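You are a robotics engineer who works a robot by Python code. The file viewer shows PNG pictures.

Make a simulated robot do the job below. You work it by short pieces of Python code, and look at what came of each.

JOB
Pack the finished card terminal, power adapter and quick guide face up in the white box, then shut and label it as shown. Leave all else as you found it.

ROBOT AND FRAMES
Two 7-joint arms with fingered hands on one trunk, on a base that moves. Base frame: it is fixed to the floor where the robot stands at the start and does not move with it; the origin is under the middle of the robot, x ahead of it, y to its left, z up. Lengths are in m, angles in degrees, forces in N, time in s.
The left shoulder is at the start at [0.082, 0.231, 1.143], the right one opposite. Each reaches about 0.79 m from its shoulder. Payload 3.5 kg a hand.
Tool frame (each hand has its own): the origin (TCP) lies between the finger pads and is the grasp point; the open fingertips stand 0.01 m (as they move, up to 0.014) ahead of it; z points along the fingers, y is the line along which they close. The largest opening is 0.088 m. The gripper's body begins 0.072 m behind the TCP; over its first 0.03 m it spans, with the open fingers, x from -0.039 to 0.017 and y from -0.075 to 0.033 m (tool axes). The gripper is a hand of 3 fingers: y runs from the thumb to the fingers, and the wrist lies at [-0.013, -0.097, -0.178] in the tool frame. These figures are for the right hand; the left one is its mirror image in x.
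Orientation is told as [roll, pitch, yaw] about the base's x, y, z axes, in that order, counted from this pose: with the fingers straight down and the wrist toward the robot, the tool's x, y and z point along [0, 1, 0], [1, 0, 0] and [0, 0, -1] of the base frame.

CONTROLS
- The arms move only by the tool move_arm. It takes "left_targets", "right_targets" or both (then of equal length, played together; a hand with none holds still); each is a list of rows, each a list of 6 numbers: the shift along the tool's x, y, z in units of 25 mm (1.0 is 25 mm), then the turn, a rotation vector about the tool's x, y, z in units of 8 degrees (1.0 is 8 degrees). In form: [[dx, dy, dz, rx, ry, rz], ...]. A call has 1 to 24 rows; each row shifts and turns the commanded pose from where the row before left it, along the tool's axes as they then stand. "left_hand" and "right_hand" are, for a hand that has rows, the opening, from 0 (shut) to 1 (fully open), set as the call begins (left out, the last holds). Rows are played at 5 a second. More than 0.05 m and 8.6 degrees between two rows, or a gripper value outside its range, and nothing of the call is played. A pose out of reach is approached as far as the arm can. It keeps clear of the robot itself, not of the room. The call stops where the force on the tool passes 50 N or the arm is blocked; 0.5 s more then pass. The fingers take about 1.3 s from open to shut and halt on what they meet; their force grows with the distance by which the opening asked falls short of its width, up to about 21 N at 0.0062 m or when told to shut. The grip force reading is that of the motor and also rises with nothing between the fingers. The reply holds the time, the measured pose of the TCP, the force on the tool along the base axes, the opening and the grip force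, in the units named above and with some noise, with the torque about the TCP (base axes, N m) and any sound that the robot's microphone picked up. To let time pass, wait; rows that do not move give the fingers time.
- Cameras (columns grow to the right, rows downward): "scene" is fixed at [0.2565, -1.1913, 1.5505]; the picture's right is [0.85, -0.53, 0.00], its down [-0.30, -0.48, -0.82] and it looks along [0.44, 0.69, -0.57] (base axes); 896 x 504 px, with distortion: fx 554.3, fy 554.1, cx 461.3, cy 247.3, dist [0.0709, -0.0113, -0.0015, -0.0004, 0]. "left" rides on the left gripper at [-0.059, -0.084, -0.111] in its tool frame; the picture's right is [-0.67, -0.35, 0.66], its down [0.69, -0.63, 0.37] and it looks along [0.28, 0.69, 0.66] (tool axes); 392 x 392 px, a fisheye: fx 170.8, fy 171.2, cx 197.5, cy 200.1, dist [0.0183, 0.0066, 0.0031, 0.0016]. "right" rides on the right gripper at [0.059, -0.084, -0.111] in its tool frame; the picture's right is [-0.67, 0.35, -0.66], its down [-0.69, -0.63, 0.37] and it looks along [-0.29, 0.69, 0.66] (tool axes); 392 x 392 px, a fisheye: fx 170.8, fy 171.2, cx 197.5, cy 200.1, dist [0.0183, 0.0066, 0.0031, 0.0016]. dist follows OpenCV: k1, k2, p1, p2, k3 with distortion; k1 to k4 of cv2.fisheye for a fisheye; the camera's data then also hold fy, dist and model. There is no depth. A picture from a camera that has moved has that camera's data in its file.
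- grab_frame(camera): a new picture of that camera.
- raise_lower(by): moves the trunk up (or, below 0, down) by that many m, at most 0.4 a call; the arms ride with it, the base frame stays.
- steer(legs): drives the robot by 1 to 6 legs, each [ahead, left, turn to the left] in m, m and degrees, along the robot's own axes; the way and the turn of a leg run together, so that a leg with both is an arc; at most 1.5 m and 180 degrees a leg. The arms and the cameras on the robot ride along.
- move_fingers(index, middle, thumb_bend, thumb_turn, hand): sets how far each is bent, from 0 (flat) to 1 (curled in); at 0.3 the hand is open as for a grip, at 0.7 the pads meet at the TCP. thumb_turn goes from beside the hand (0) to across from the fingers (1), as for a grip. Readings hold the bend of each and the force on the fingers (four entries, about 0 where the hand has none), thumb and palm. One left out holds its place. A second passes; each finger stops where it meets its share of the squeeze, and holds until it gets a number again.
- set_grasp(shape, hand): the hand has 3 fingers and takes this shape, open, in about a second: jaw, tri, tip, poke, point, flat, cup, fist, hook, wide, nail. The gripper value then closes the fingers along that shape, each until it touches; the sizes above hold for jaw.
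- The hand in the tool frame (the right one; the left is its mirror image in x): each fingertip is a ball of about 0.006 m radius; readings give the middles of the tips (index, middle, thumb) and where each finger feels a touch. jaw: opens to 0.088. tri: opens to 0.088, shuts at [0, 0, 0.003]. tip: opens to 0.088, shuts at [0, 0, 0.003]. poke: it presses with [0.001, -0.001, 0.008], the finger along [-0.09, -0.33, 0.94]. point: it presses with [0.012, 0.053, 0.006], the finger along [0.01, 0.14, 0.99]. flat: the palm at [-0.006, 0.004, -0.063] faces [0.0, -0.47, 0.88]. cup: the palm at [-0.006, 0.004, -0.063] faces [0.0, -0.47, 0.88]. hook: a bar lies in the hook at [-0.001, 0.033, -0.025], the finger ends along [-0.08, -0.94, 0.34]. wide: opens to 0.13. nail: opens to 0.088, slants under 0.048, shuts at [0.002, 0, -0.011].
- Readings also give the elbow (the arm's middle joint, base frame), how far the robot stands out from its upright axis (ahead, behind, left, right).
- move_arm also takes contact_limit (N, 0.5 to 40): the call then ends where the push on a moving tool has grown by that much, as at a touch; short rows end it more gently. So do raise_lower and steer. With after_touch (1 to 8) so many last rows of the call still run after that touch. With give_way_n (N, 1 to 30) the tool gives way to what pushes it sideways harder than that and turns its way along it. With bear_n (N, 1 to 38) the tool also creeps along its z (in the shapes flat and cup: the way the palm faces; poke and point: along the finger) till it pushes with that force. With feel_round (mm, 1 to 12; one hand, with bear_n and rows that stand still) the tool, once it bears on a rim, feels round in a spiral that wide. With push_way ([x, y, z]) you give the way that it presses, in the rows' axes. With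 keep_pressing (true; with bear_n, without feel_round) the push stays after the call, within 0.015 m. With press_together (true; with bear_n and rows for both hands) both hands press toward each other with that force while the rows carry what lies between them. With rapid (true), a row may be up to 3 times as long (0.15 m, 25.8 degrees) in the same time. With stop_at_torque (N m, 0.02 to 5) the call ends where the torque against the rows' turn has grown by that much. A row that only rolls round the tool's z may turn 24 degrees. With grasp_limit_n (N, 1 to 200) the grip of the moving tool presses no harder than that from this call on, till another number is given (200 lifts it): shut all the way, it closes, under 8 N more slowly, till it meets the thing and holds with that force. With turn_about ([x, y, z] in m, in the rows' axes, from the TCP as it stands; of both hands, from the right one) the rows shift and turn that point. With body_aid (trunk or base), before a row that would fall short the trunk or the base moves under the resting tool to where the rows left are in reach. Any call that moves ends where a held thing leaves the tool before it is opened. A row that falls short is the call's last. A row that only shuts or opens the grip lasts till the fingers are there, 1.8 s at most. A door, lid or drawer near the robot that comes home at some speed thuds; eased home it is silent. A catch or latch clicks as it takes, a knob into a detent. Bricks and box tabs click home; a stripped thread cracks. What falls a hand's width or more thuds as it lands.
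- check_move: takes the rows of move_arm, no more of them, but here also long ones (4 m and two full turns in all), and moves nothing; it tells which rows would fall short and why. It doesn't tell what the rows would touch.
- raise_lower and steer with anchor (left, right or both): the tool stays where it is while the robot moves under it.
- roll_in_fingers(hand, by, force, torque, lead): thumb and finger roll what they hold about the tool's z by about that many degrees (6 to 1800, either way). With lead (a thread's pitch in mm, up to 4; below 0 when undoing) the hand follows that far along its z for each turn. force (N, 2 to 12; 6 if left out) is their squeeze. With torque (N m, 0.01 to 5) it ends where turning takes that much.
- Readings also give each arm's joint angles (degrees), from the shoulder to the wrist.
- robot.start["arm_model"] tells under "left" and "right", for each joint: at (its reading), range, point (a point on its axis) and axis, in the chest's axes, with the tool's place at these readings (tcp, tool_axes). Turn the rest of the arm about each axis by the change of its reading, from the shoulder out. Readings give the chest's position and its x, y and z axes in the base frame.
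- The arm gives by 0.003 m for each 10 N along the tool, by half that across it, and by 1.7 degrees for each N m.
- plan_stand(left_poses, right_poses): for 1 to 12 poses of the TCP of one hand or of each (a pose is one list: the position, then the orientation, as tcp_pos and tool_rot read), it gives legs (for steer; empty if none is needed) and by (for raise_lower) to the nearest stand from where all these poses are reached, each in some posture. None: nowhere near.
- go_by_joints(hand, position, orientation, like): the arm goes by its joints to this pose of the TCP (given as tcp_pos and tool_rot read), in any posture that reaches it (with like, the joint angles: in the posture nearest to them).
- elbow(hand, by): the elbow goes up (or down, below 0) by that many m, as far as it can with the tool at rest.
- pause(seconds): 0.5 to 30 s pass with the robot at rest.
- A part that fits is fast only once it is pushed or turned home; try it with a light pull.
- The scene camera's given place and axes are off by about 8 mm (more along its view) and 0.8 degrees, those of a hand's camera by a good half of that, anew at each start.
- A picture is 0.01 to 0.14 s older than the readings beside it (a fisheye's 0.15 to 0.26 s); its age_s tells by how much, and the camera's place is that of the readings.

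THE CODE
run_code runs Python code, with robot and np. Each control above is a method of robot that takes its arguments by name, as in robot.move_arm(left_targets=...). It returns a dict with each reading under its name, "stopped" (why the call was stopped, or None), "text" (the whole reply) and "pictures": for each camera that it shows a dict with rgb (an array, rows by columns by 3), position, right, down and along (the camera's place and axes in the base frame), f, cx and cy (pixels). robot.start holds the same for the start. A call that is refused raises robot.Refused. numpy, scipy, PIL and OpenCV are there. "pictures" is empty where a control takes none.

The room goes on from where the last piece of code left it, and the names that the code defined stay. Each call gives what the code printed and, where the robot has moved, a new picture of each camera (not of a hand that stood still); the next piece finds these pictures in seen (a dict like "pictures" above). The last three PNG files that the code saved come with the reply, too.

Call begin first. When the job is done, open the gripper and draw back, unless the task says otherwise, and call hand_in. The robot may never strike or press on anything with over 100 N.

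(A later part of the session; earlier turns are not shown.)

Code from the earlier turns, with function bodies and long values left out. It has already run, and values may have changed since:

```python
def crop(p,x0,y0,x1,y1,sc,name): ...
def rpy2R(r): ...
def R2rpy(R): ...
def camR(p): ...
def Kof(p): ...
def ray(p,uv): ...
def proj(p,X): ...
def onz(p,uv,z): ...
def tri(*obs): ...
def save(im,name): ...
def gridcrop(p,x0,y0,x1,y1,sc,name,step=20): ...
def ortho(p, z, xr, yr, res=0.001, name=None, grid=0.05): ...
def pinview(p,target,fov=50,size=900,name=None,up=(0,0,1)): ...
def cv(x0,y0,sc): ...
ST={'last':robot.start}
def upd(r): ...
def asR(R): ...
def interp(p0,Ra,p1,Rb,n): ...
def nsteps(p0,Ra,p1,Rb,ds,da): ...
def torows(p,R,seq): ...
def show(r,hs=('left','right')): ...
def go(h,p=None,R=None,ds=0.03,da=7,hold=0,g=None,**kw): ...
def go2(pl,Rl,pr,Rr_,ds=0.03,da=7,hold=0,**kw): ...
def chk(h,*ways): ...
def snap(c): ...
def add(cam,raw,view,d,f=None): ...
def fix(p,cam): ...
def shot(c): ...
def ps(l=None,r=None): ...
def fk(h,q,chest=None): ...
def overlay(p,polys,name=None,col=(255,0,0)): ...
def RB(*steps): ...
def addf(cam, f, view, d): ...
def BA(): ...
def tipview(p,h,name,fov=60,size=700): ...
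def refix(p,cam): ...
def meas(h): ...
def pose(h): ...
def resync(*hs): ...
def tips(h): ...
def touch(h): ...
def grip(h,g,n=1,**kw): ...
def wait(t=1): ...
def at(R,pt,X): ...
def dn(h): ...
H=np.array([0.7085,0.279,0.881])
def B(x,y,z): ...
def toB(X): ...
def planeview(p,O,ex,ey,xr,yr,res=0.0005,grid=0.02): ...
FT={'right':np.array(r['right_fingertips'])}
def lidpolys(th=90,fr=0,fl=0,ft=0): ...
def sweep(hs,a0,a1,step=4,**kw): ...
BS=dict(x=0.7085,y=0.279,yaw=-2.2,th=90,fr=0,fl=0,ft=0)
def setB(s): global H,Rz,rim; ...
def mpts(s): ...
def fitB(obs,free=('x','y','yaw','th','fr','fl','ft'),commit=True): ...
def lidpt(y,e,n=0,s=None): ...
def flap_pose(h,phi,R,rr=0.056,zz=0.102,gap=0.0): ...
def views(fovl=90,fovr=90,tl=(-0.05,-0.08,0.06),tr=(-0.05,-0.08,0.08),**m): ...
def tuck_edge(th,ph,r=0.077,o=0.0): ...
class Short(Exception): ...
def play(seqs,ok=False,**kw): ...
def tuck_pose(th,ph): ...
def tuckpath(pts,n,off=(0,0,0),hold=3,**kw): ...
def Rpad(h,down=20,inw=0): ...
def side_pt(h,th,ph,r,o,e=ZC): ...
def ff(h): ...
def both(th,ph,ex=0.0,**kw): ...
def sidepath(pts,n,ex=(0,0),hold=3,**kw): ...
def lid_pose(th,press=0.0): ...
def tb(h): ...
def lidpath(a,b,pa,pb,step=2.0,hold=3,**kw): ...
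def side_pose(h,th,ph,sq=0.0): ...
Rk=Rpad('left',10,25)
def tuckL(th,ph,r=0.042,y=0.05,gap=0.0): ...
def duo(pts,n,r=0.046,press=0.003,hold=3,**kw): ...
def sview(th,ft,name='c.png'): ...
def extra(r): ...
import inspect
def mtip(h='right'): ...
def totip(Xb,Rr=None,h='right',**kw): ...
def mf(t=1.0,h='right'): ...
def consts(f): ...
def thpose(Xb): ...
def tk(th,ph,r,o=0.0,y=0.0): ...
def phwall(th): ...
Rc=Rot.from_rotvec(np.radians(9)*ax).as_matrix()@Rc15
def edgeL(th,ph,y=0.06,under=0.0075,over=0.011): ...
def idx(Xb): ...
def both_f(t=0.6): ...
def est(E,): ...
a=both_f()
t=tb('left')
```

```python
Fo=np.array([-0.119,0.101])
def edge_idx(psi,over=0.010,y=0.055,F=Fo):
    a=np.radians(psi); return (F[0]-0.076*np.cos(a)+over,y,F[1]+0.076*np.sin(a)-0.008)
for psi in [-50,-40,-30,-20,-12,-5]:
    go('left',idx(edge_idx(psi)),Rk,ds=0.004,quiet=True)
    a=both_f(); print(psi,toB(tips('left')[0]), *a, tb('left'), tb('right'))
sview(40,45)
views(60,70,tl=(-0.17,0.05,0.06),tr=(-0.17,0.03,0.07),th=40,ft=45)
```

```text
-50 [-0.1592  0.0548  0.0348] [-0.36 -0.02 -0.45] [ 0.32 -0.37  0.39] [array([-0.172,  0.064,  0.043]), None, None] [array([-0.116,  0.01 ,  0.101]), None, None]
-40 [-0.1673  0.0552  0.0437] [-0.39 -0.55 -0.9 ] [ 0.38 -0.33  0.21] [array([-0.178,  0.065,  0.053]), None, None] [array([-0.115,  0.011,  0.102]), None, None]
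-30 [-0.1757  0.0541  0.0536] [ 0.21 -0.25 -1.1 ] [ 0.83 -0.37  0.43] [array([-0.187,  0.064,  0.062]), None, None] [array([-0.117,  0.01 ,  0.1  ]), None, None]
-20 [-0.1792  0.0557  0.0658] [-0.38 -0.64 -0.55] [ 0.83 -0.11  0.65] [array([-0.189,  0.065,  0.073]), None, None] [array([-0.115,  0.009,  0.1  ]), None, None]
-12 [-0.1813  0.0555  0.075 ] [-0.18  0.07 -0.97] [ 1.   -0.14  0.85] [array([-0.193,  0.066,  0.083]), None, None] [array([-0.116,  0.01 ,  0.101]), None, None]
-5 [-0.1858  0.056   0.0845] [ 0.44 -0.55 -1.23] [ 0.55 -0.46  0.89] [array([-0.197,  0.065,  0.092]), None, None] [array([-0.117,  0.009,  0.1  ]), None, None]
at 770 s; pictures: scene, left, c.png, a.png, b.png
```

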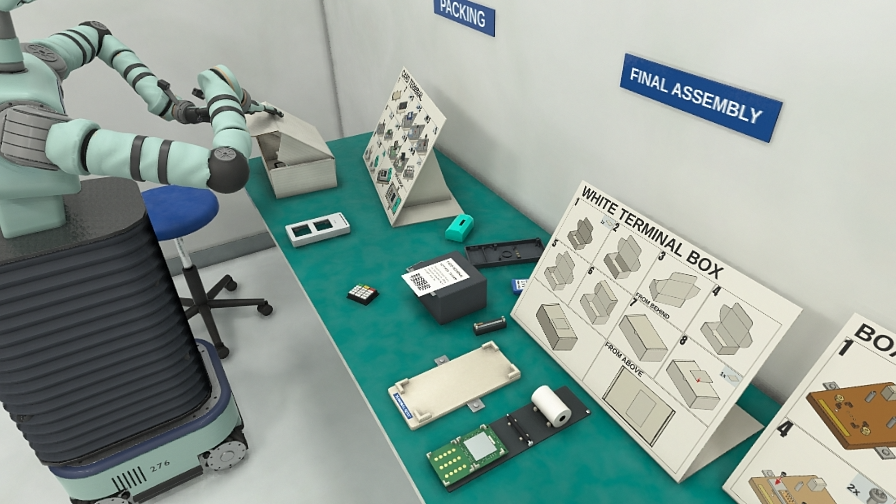

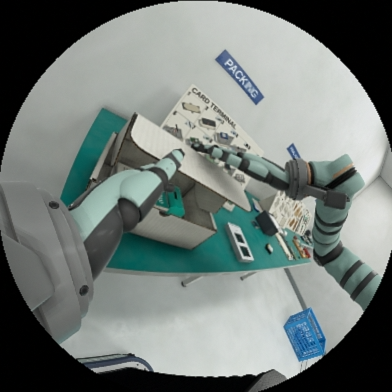

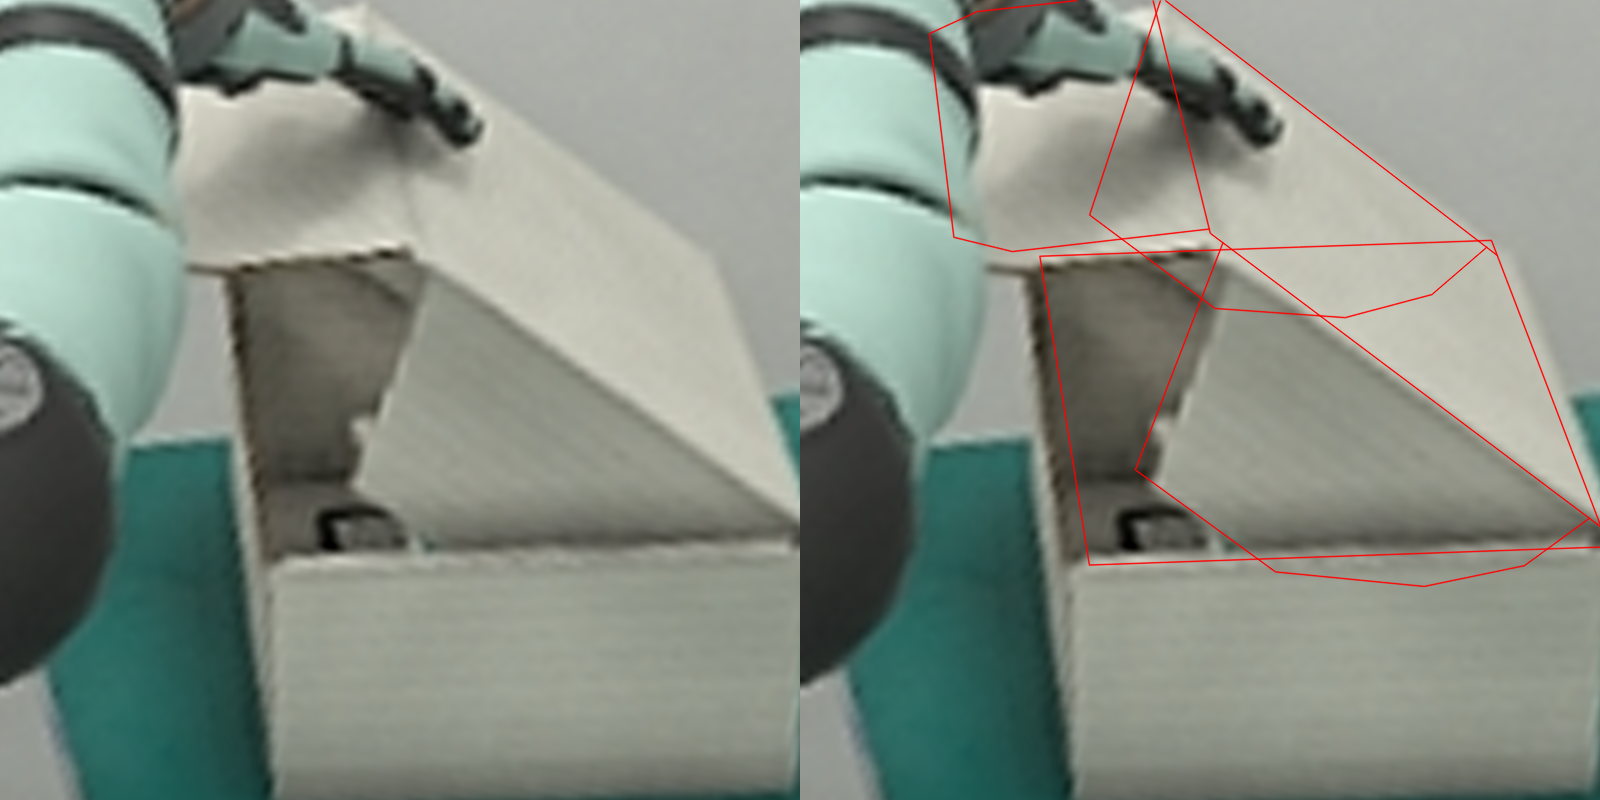

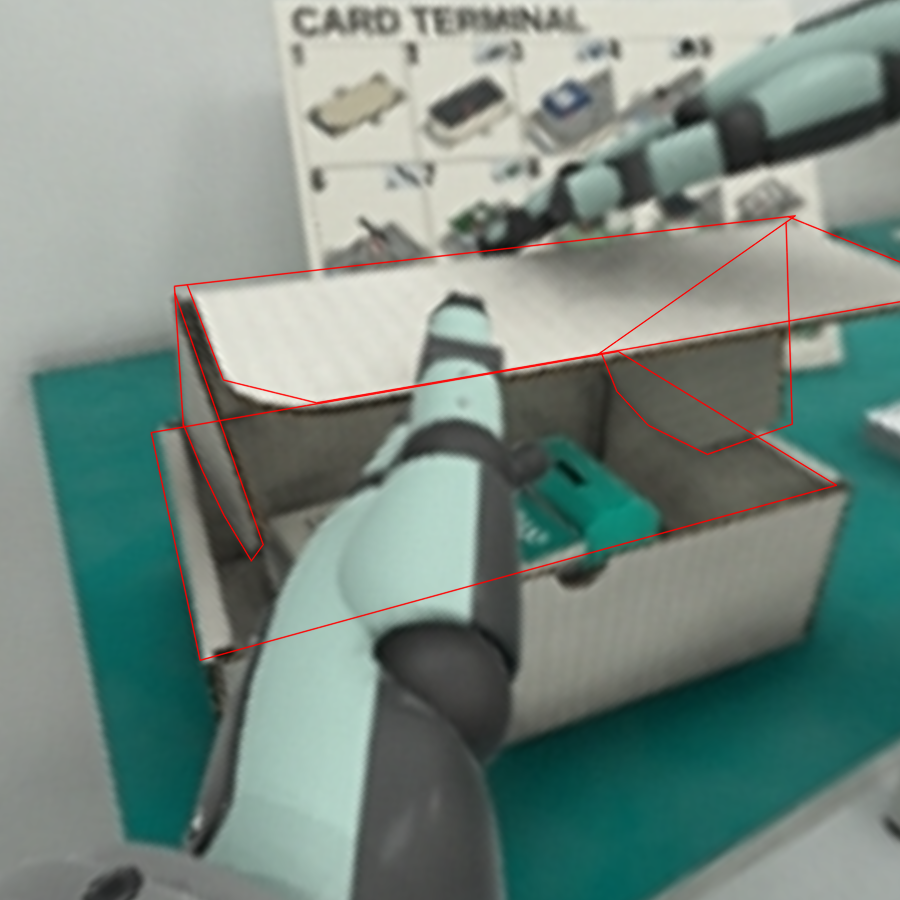

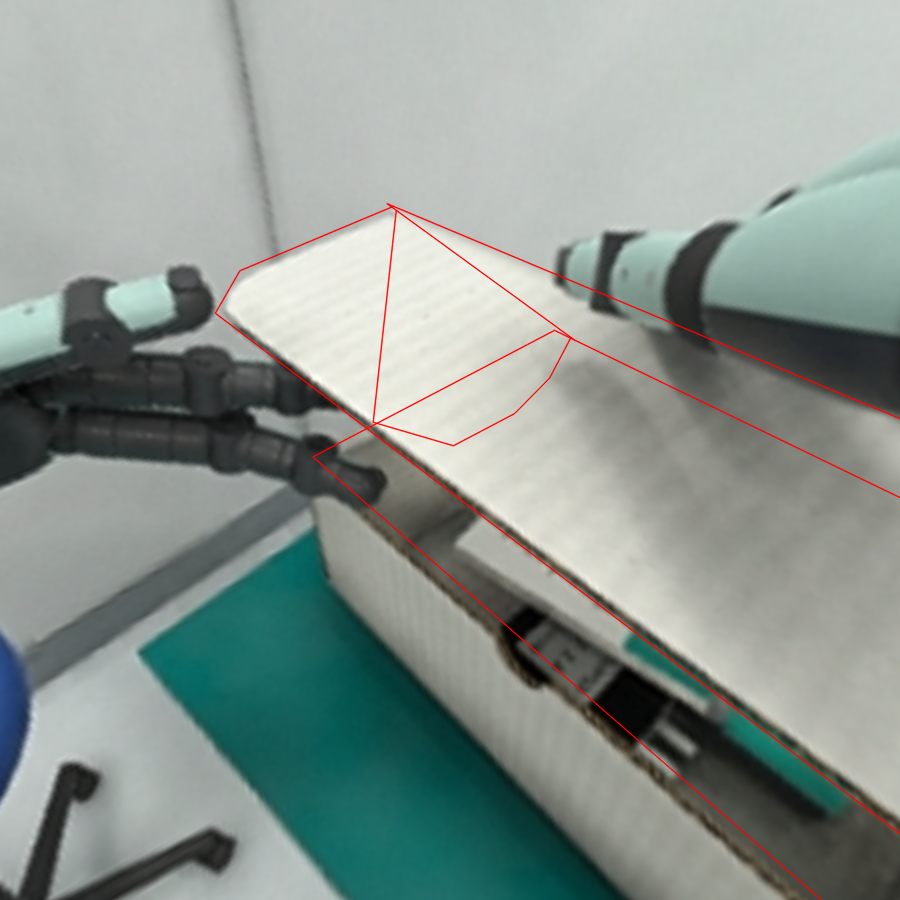

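```python
for psi,ov in [(-15,0.008),(-25,0.005),(-35,0.0),(-45,-0.008)]:
    go('left',idx(edge_idx(psi,ov)),Rk,ds=0.005,quiet=True)
    a=both_f(); print(psi,toB(tips('left')[0]), *a, tb('left'), tb('right'))
go('left',idx((-0.215,0.06,0.015)),Rk,ds=0.006,hold=3,quiet=True)
wait(1)
sview(27,75)
views(60,70,tl=(-0.17,0.05,0.04),tr=(-0.17,0.03,0.05),th=27,ft=75)
```

```text
-15 [-0.1843  0.056   0.071 ] [-0.37 -0.06 -0.36] [0.51 0.17 0.29] [array([-0.195,  0.066,  0.08 ]), None, None] [array([-0.118,  0.01 ,  0.098]), None, None]
-25 [-0.1839  0.0542  0.0616] [ 0.02  0.01 -0.15] [ 0.06 -0.02 -0.23] [] []
-35 [-0.1827  0.0548  0.0485] [-0.2  -0.13 -0.22] [ 0.18 -0.42  0.22] [] []
-45 [-0.1814  0.056   0.0394] [-0.26 -0.19  0.24] [-0.17  0.2  -0.05] [] []
at 780 s; pictures: scene, left, c.png, a.png, b.png
```

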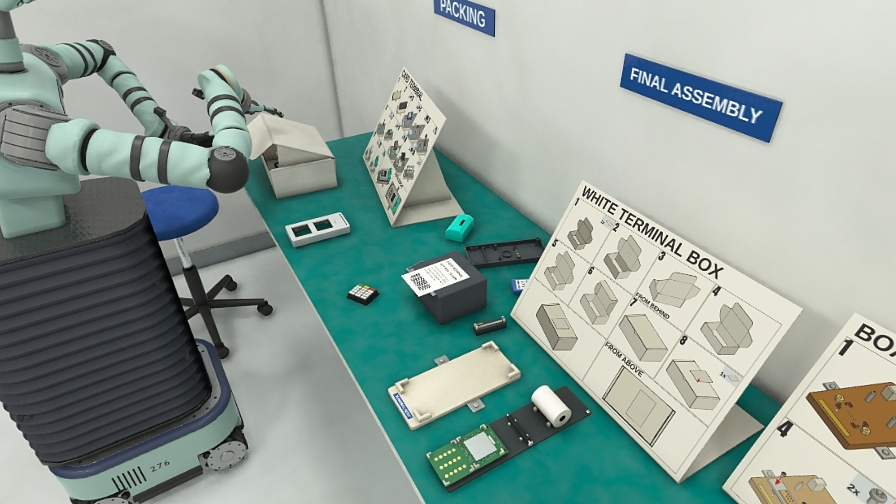

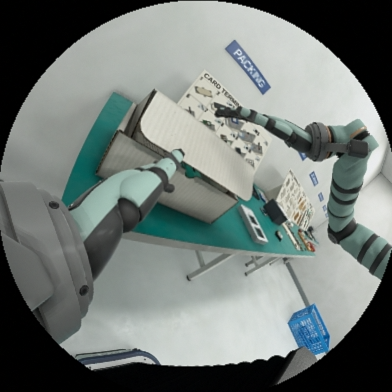

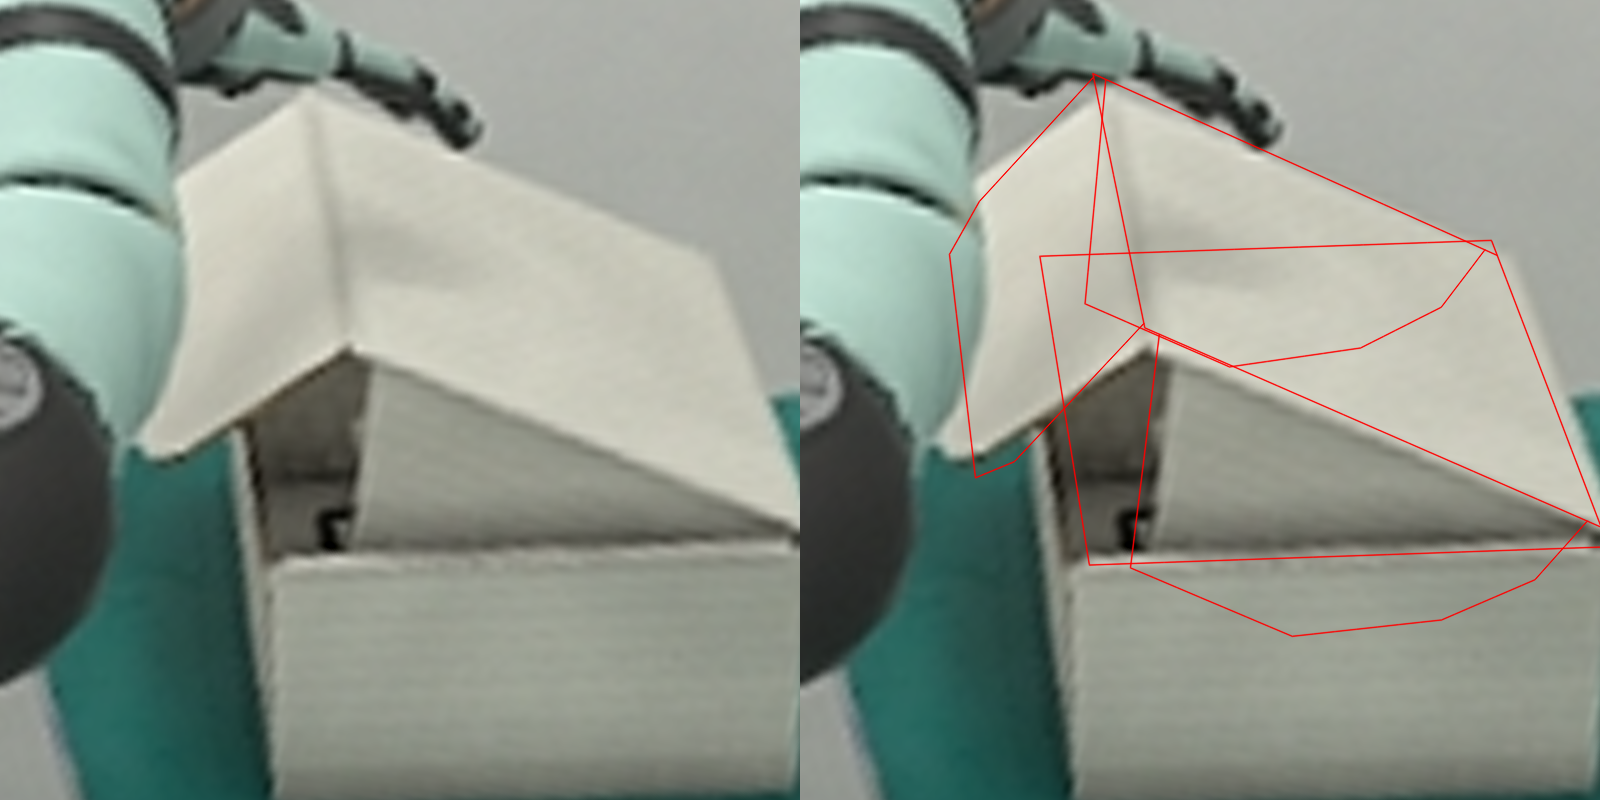

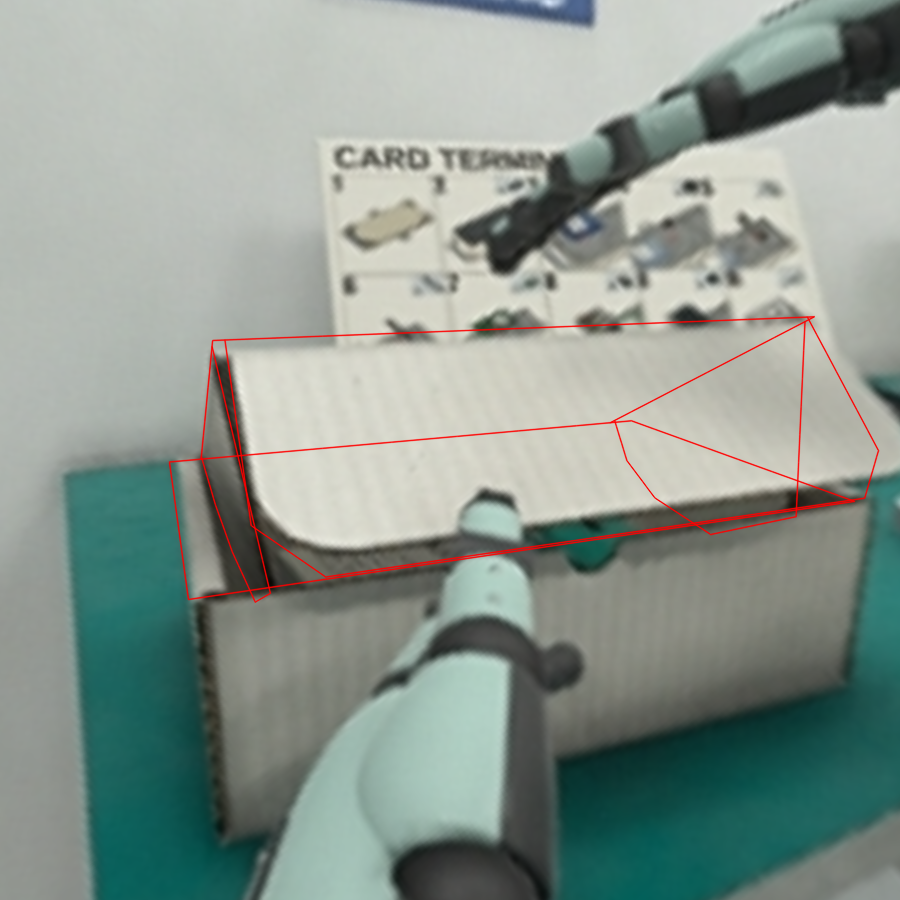

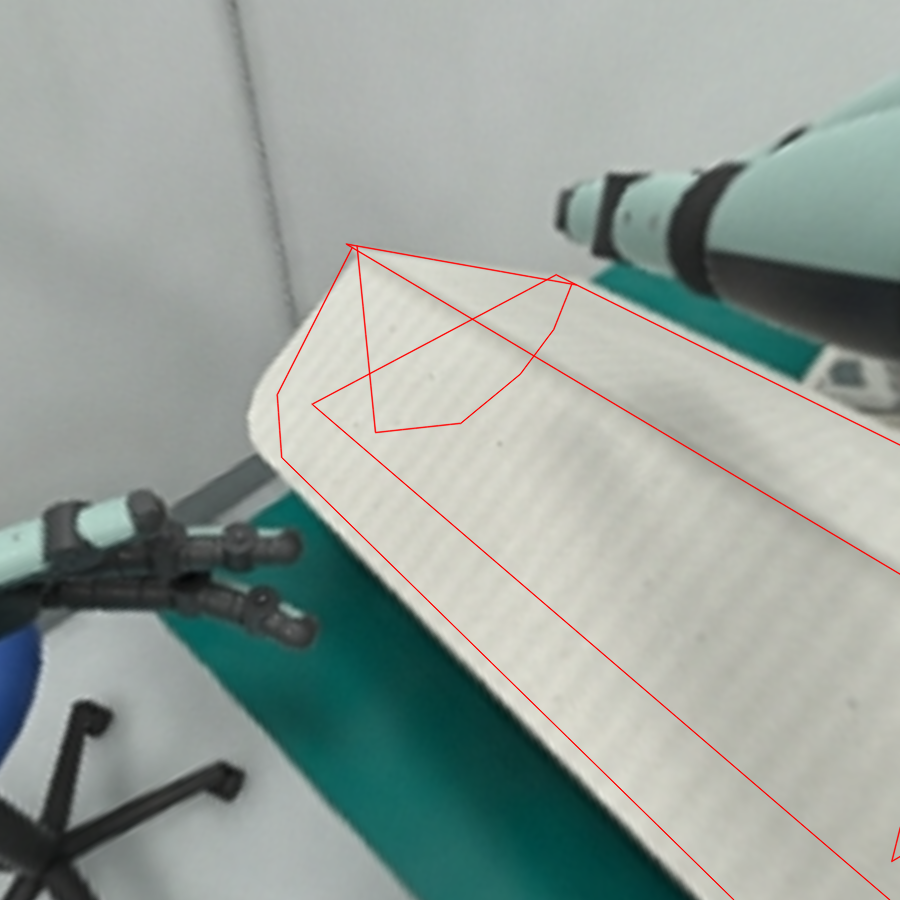

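```python
def tk2(th,ph,r,o=0.0,y=0.0):
    a=np.radians(th); b=np.radians(th-ph)
    return np.array([-0.159*np.cos(a)-r*np.cos(b)+o*np.sin(b), y, -0.004+0.159*np.sin(a)+r*np.sin(b)+o*np.cos(b)])
def rpush(th,ph,o=0.0075,r=0.064): return B(*tk2(th,ph,r,o,0.0))-Rc@FT['right'][1]
def lund(th,ph,over=0.009,under=0.008): return idx(tk2(th,ph,0.076,0,0.075)+[over,0,-under])
print(chk('right',(lid_pose(40,0)+[0,0,0.02],Rc),(rpush(41,58,0.03),Rc),(rpush(41,80),Rc),(rpush(41,106),Rc),(rpush(24,106),Rc))['text'])
print(chk('left',(lund(25,58,-0.01,0.018),Rk),(lund(25,58,0.01,0.012),Rk),(lund(41,58),Rk),(lund(41,106),Rk))['text'])
for th,ph in [(41,58),(41,80),(41,106),(24,106)]:
    pr=rpush(th,ph); pl=lund(th,ph)
    print(th,ph,tk2(th,ph,0.076).round(3),'R',[toB(pr+Rc@t).round(3) for t in FT['right']], toB(pr+Rc@np.array([0.059,-0.084,-0.111])).round(3),'L',toB(pl+Rk@FT['left'][2]).round(3),toB(pl+Rk@np.array([-0.059,-0.084,-0.111])).round(3))
```

```text
every row is in reach
right fingertips at the last pose, as now bent (base frame): [[0.55, 0.32, 0.888], [0.566, 0.308, 0.88], [0.51, 0.321, 0.91]]
every row is in reach
right fingertips at the last pose, as now bent (base frame): [[0.55, 0.32, 0.888], [0.566, 0.308, 0.88], [0.51, 0.321, 0.91]]
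every row is in reach
left fingertips at the last pose, as now bent (base frame): [[0.593, 0.381, 0.904], [0.581, 0.365, 0.885], [0.565, 0.398, 0.935]]
every row is in reach
left fingertips at the last pose, as now bent (base frame): [[0.593, 0.381, 0.904], [0.581, 0.365, 0.885], [0.565, 0.398, 0.935]]
41 58 [-0.193  0.     0.078] R [array([-0.199,  0.01 ,  0.096]), array([-0.183,  0.   ,  0.089]), array([-0.241,  0.005,  0.118])] [-0.354 -0.068  0.185] L [-0.214  0.088  0.1  ] [-0.345  0.148  0.151]
41 80 [-0.179  0.     0.052] R [array([-0.19 ,  0.01 ,  0.073]), array([-0.174, -0.   ,  0.066]), array([-0.232,  0.005,  0.095])] [-0.346 -0.068  0.163] L [-0.2    0.088  0.074] [-0.331  0.148  0.125]
41 106 [-0.152  0.     0.031] R [array([-0.17 ,  0.01 ,  0.052]), array([-0.154,  0.   ,  0.045]), array([-0.212,  0.005,  0.075])] [-0.325 -0.068  0.142] L [-0.173  0.088  0.053] [-0.305  0.148  0.104]
24 106 [-0.156  0.    -0.015] R [array([-0.177,  0.01 ,  0.005]), array([-0.162, -0.   , -0.002]), array([-0.219,  0.005,  0.028])] [-0.333 -0.068  0.095] L [-0.177  0.088  0.007] [-0.308  0.148  0.058]
at 780 s; pictures: scene
```

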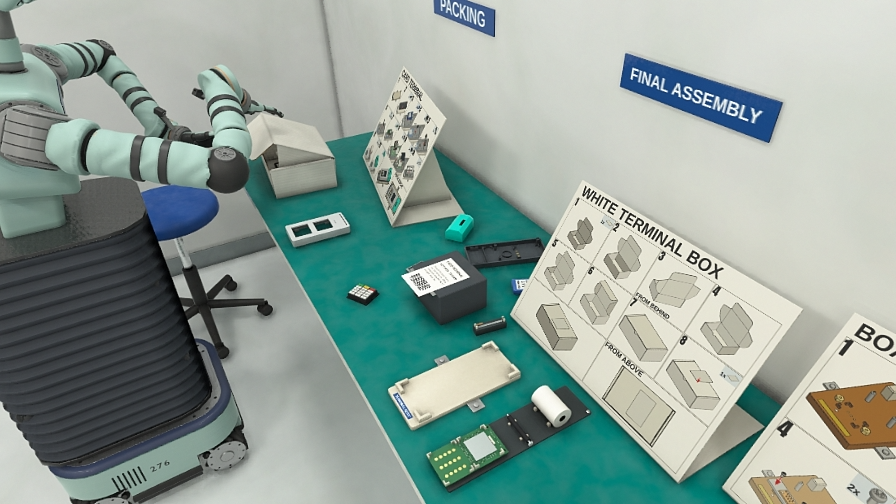

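```python
go('right',lid_pose(40,0)+[0,0,0.015],Rc,quiet=True)
go('right',rpush(41,58,0.022),Rc,ds=0.015,quiet=True)
go('left',idx((-0.22,0.075,0.003)),Rk,ds=0.008,quiet=True)
go('left',idx((-0.195,0.075,0.003)),Rk,ds=0.008,hold=2,quiet=True)
fl0=mf(1.0,'left'); fr0=np.array(ST['last']['right_mean force'])
for th in [26,33,41]:
    go('left',lund(th,58,0.011),Rk,ds=0.006,quiet=True)
    a=both_f(); print(th,toB(tips('left')[0]), *a, tb('left'), tb('right'))
go('right',rpush(41,58,0.008),Rc,ds=0.004,quiet=True)
a=both_f(); print(toB(tips('right')[1]), *a, tb('left'), tb('right'))
sview(40,58)
views(60,70,tl=(-0.17,0.05,0.06),tr=(-0.17,0.03,0.07),th=40,ft=58)
```

```text
26 [-0.1946  0.0736  0.0162] [-0.03  0.3  -0.04] [0.04 0.41 0.23] [] []
33 [-0.191   0.0746  0.0409] [-0.54  0.59  0.09] [-0.31 -0.03  0.27] [array([-0.198,  0.084,  0.048]), None, None] []
41 [-0.1829  0.0752  0.0699] [-0.54  0.35 -0.31] [-0.02  0.55 -0.23] [array([-0.19 ,  0.083,  0.077]), None, None] []
[-0.1826  0.0003  0.0885] [-0.16  0.7  -0.3 ] [-0.38  0.08  0.48] [array([-0.19 ,  0.084,  0.077]), None, None] []
at 793 s; pictures: scene, right, left, c.png, a.png, b.png
```

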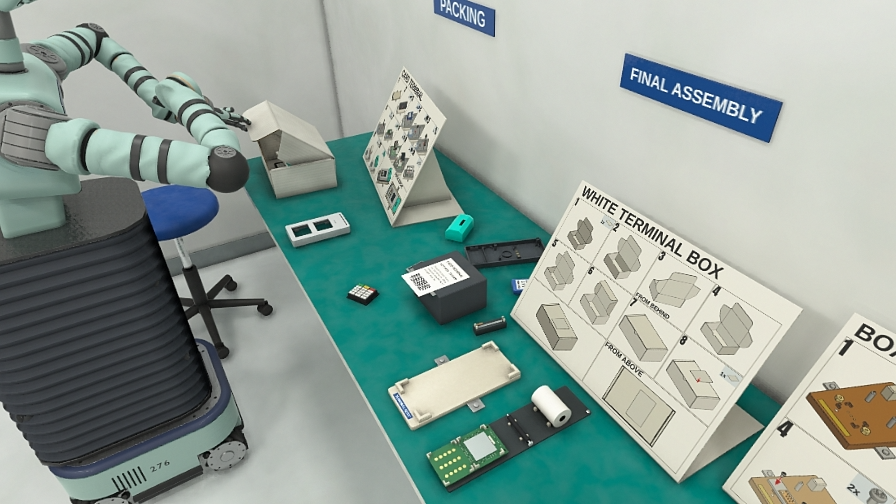

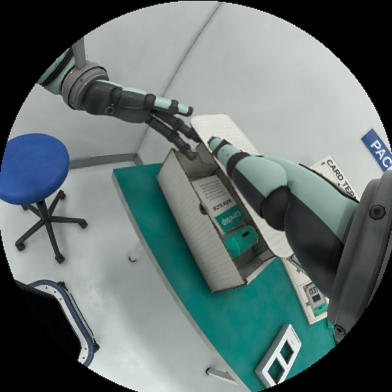

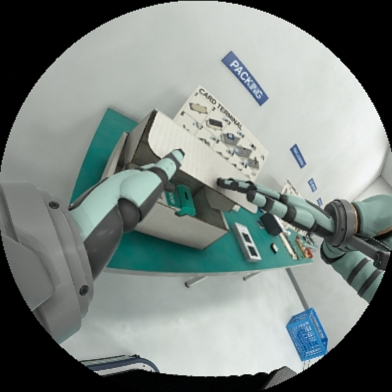

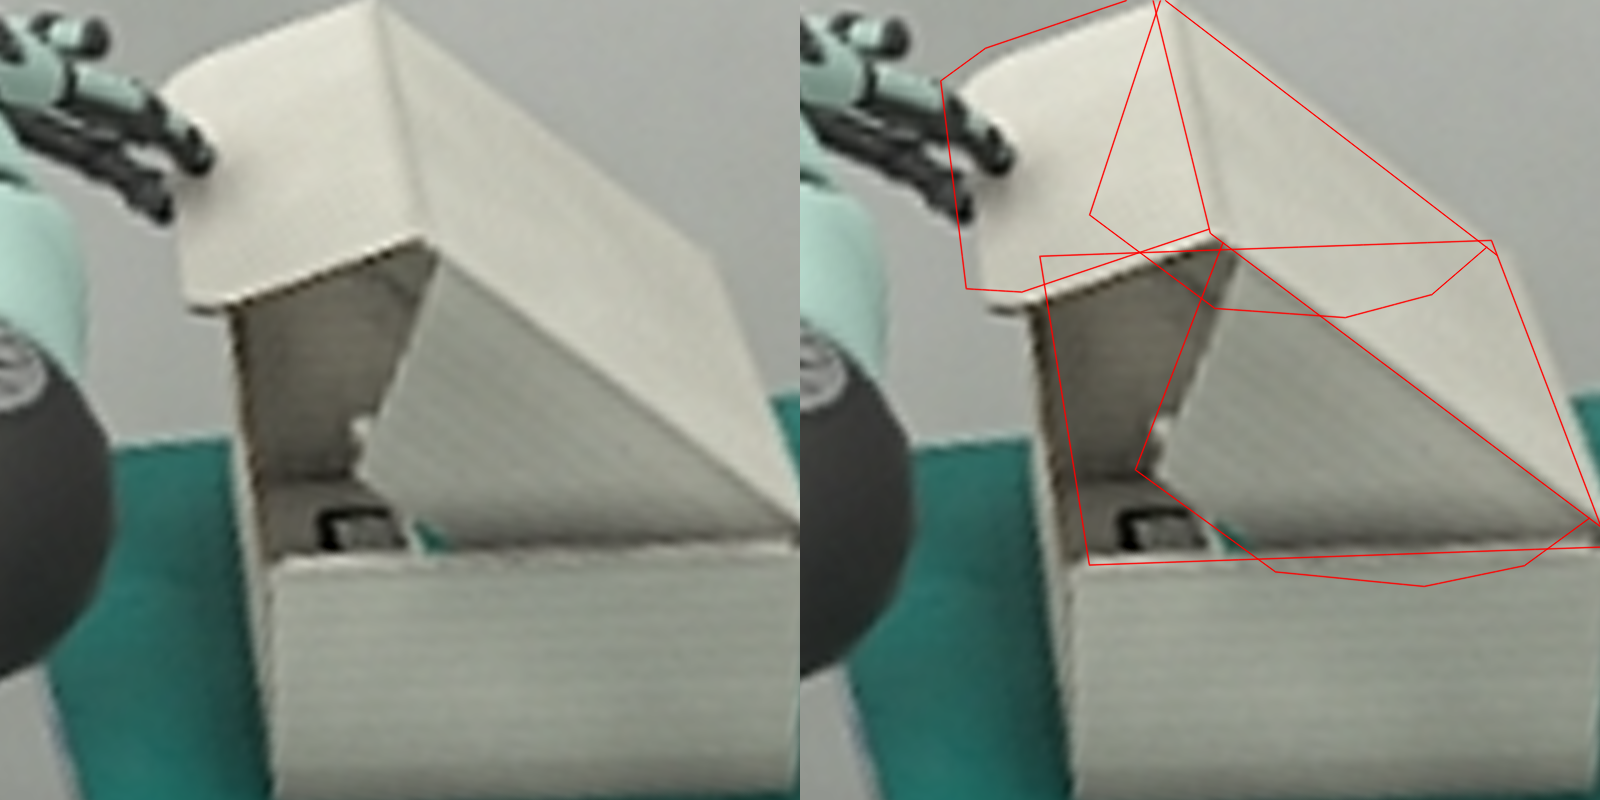

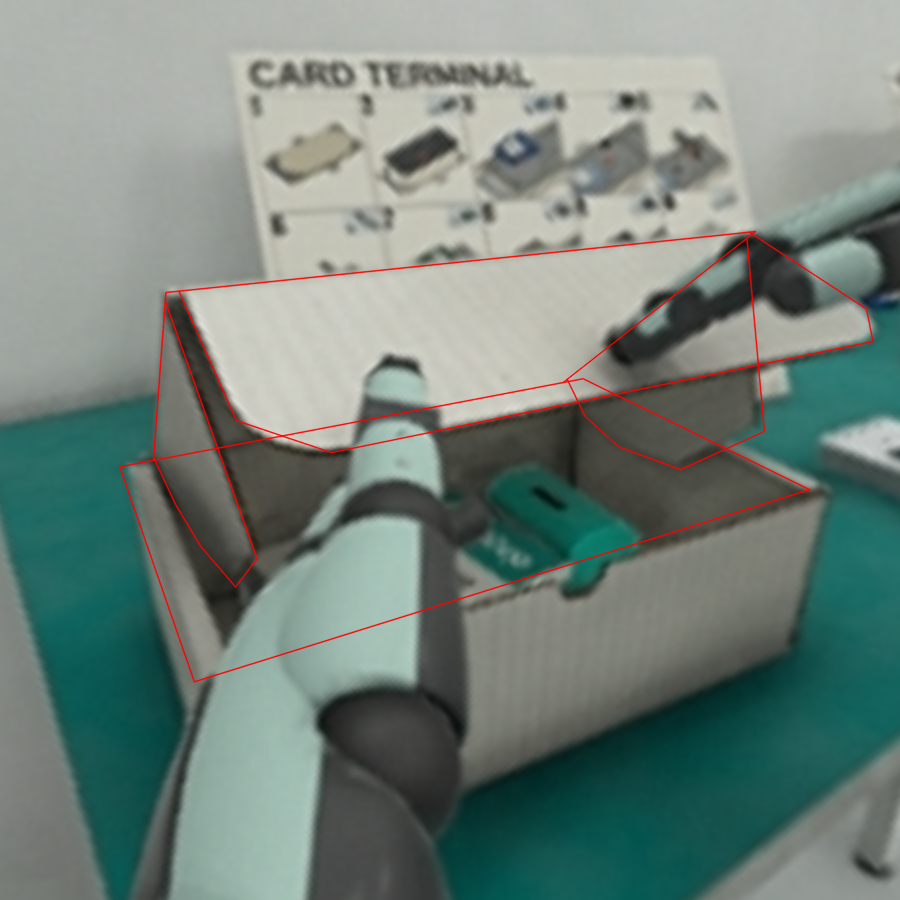

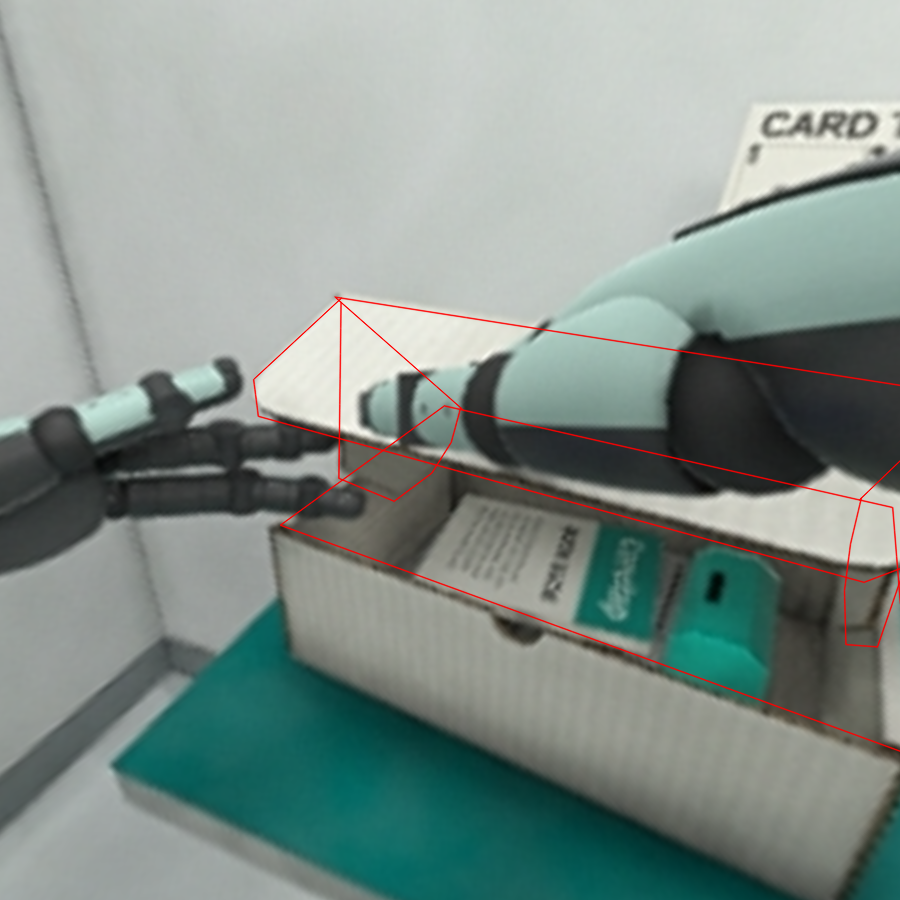

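```python
for ph in [66,74,82,90,97,104]:
    go2(lund(41,ph,0.009 if ph<90 else 0.006,0.009),Rk,rpush(41,ph),Rc,ds=0.004,quiet=True)
    a=both_f(); print(ph,toB(tips('right')[1]), *a, tb('left'), tb('right'))
    if a[1][0]<-2.8: break
sview(40,104)
views(60,70,tl=(-0.17,0.05,0.04),tr=(-0.17,0.03,0.04),th=40,ft=104)
```

```text
66 [-0.1786  0.0003  0.0813] [-0.1   0.66 -0.61] [-0.48 -0.29  0.82] [array([-0.19 ,  0.085,  0.066]), None, None] [None, array([-0.178,  0.001,  0.076]), None]
74 [-0.178  -0.001   0.0712] [-0.45  0.11 -0.96] [-1.1   0.07  1.66] [array([-0.189,  0.086,  0.057]), None, None] [None, array([-0.174, -0.001,  0.069]), None]
82 [-0.1717  0.0027  0.0658] [-0.12  0.87 -1.2 ] [-1.96 -0.23  1.96] [array([-0.181,  0.085,  0.047]), None, None] [None, array([-0.166,  0.003,  0.063]), None]
90 [-0.1683  0.0016  0.0582] [ 0.34  0.04 -2.05] [-3.06  0.21  2.95] [array([-0.175,  0.085,  0.039]), None, None] [None, array([-0.161,  0.002,  0.057]), None]
at 800 s; pictures: scene, right, left, c.png, a.png, b.png
```

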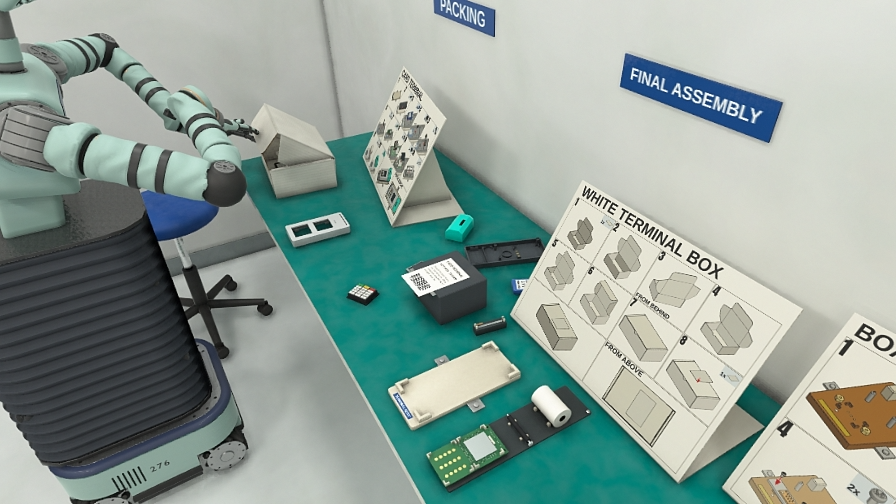

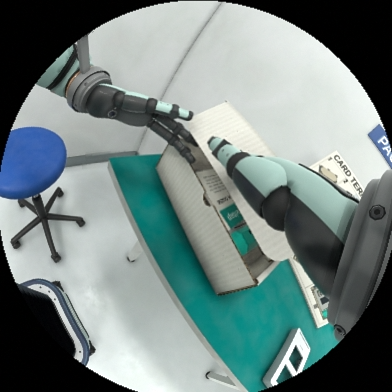

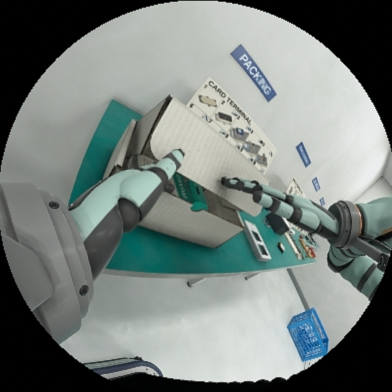

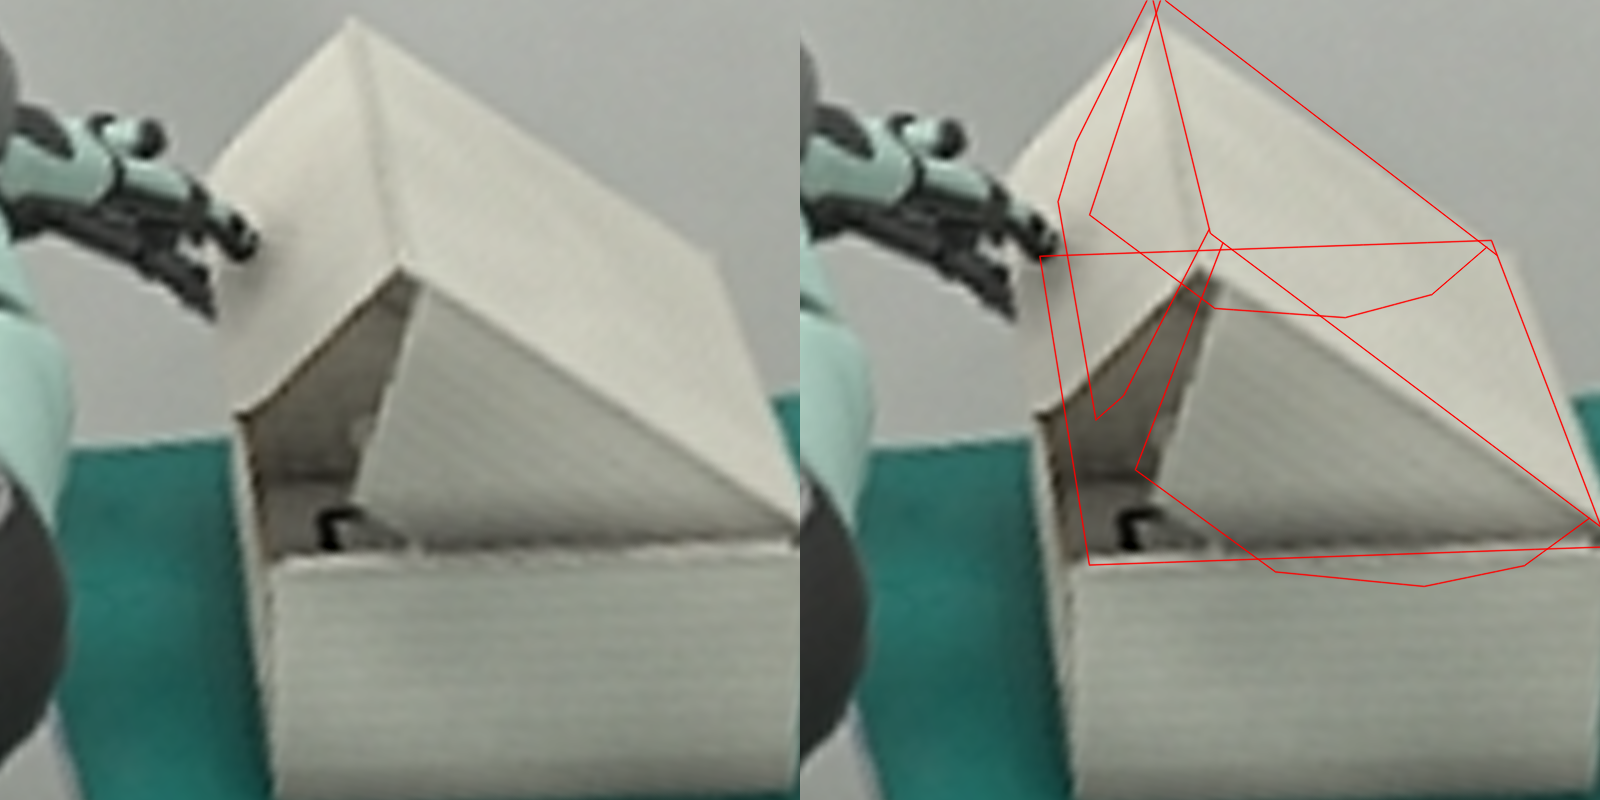

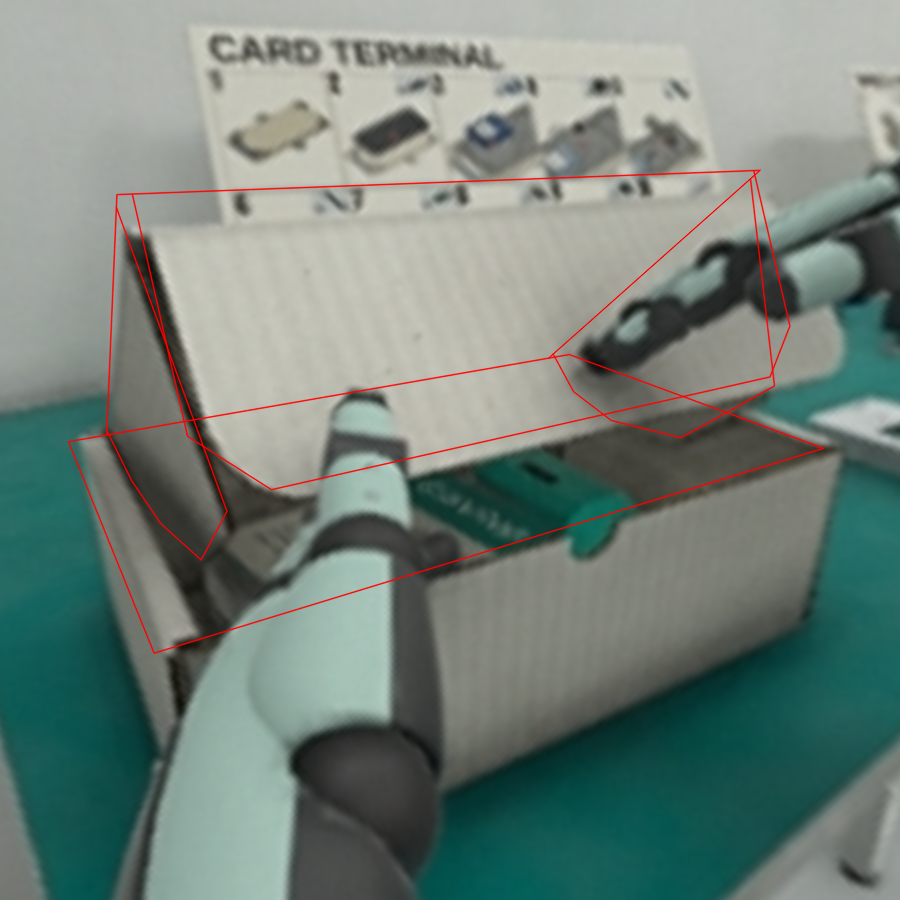

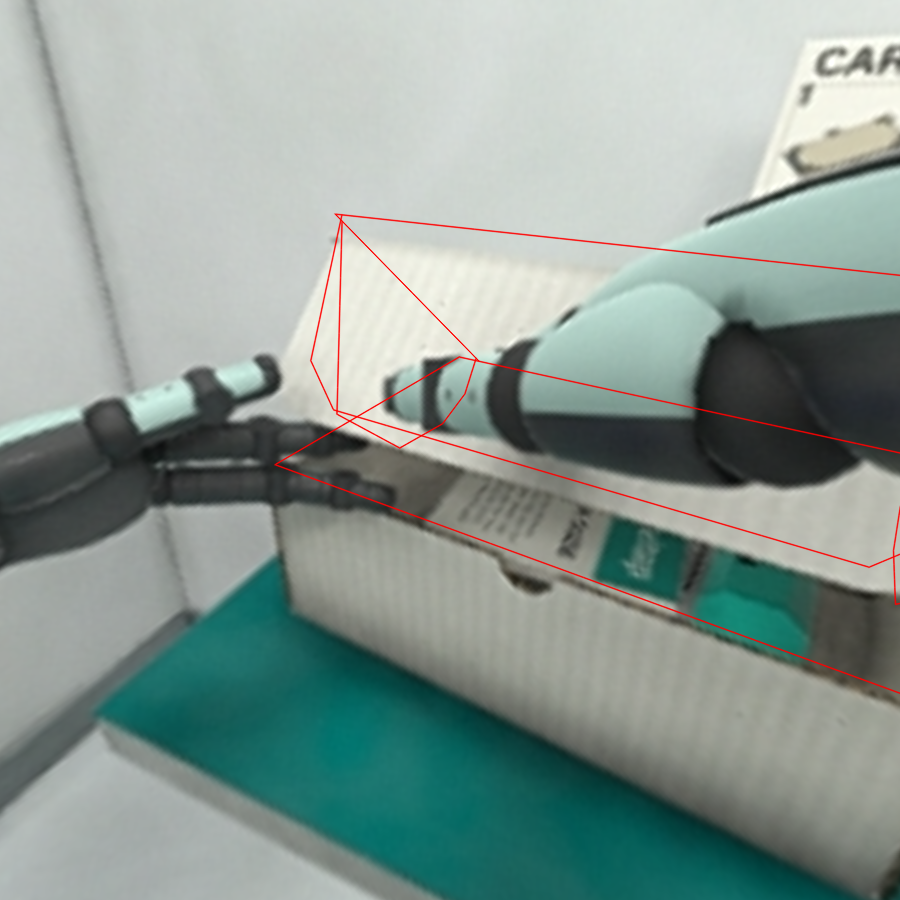

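```python
go('right',rpush(37.5,85,0.0075,0.066),Rc,ds=0.003,quiet=True)
a=both_f(); print(toB(tips('right')[1]), *a, tb('left'), tb('right'))
for ph in [91,97,102,106]:
    go2(lund(39,ph,0.010,0.006),Rk,rpush(39,ph,0.007,0.066),Rc,ds=0.003,quiet=True)
    a=both_f(); print(ph,toB(tips('right')[1]), *a, tb('left'), tb('right'))
    if a[1][0]+a[0][0]<-2.9: break
sview(38,104)
views(60,70,tl=(-0.17,0.05,0.04),tr=(-0.17,0.03,0.04),th=38,ft=104)
```

```text
[-0.173  -0.0003  0.0518] [-0.45  0.19 -3.13] [-1.86  0.18  4.1 ] [array([-0.175,  0.085,  0.037]), None, None] [None, array([-0.165,  0.   ,  0.053]), None]
91 [-0.1718  0.0011  0.0464] [ 0.65  0.53 -3.66] [-3.06 -1.07  3.69] [array([-0.172,  0.085,  0.035]), None, None] [None, array([-0.165,  0.003,  0.044]), None]
97 [-0.1623 -0.      0.0442] [-0.29  0.48 -1.25] [-1.65 -0.37  2.29] [array([-0.161,  0.085,  0.03 ]), array([-0.166,  0.061,  0.002]), None] [None, array([-0.156,  0.001,  0.042]), None]
102 [-0.1598  0.0024  0.0369] [ 0.19  0.36 -1.25] [-2.15  0.21  2.05] [array([-0.156,  0.085,  0.031]), None, None] [None, array([-0.153,  0.003,  0.036]), None]
106 [-0.1557 -0.0003  0.0354] [-3.13  0.36  2.25] [-2.26  0.9   0.97] [array([-0.152,  0.086,  0.025]), array([-0.168,  0.063,  0.001]), None] [None, array([-0.15 ,  0.001,  0.034]), None]
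at 808 s; pictures: scene, right, left, c.png, a.png, b.png
```

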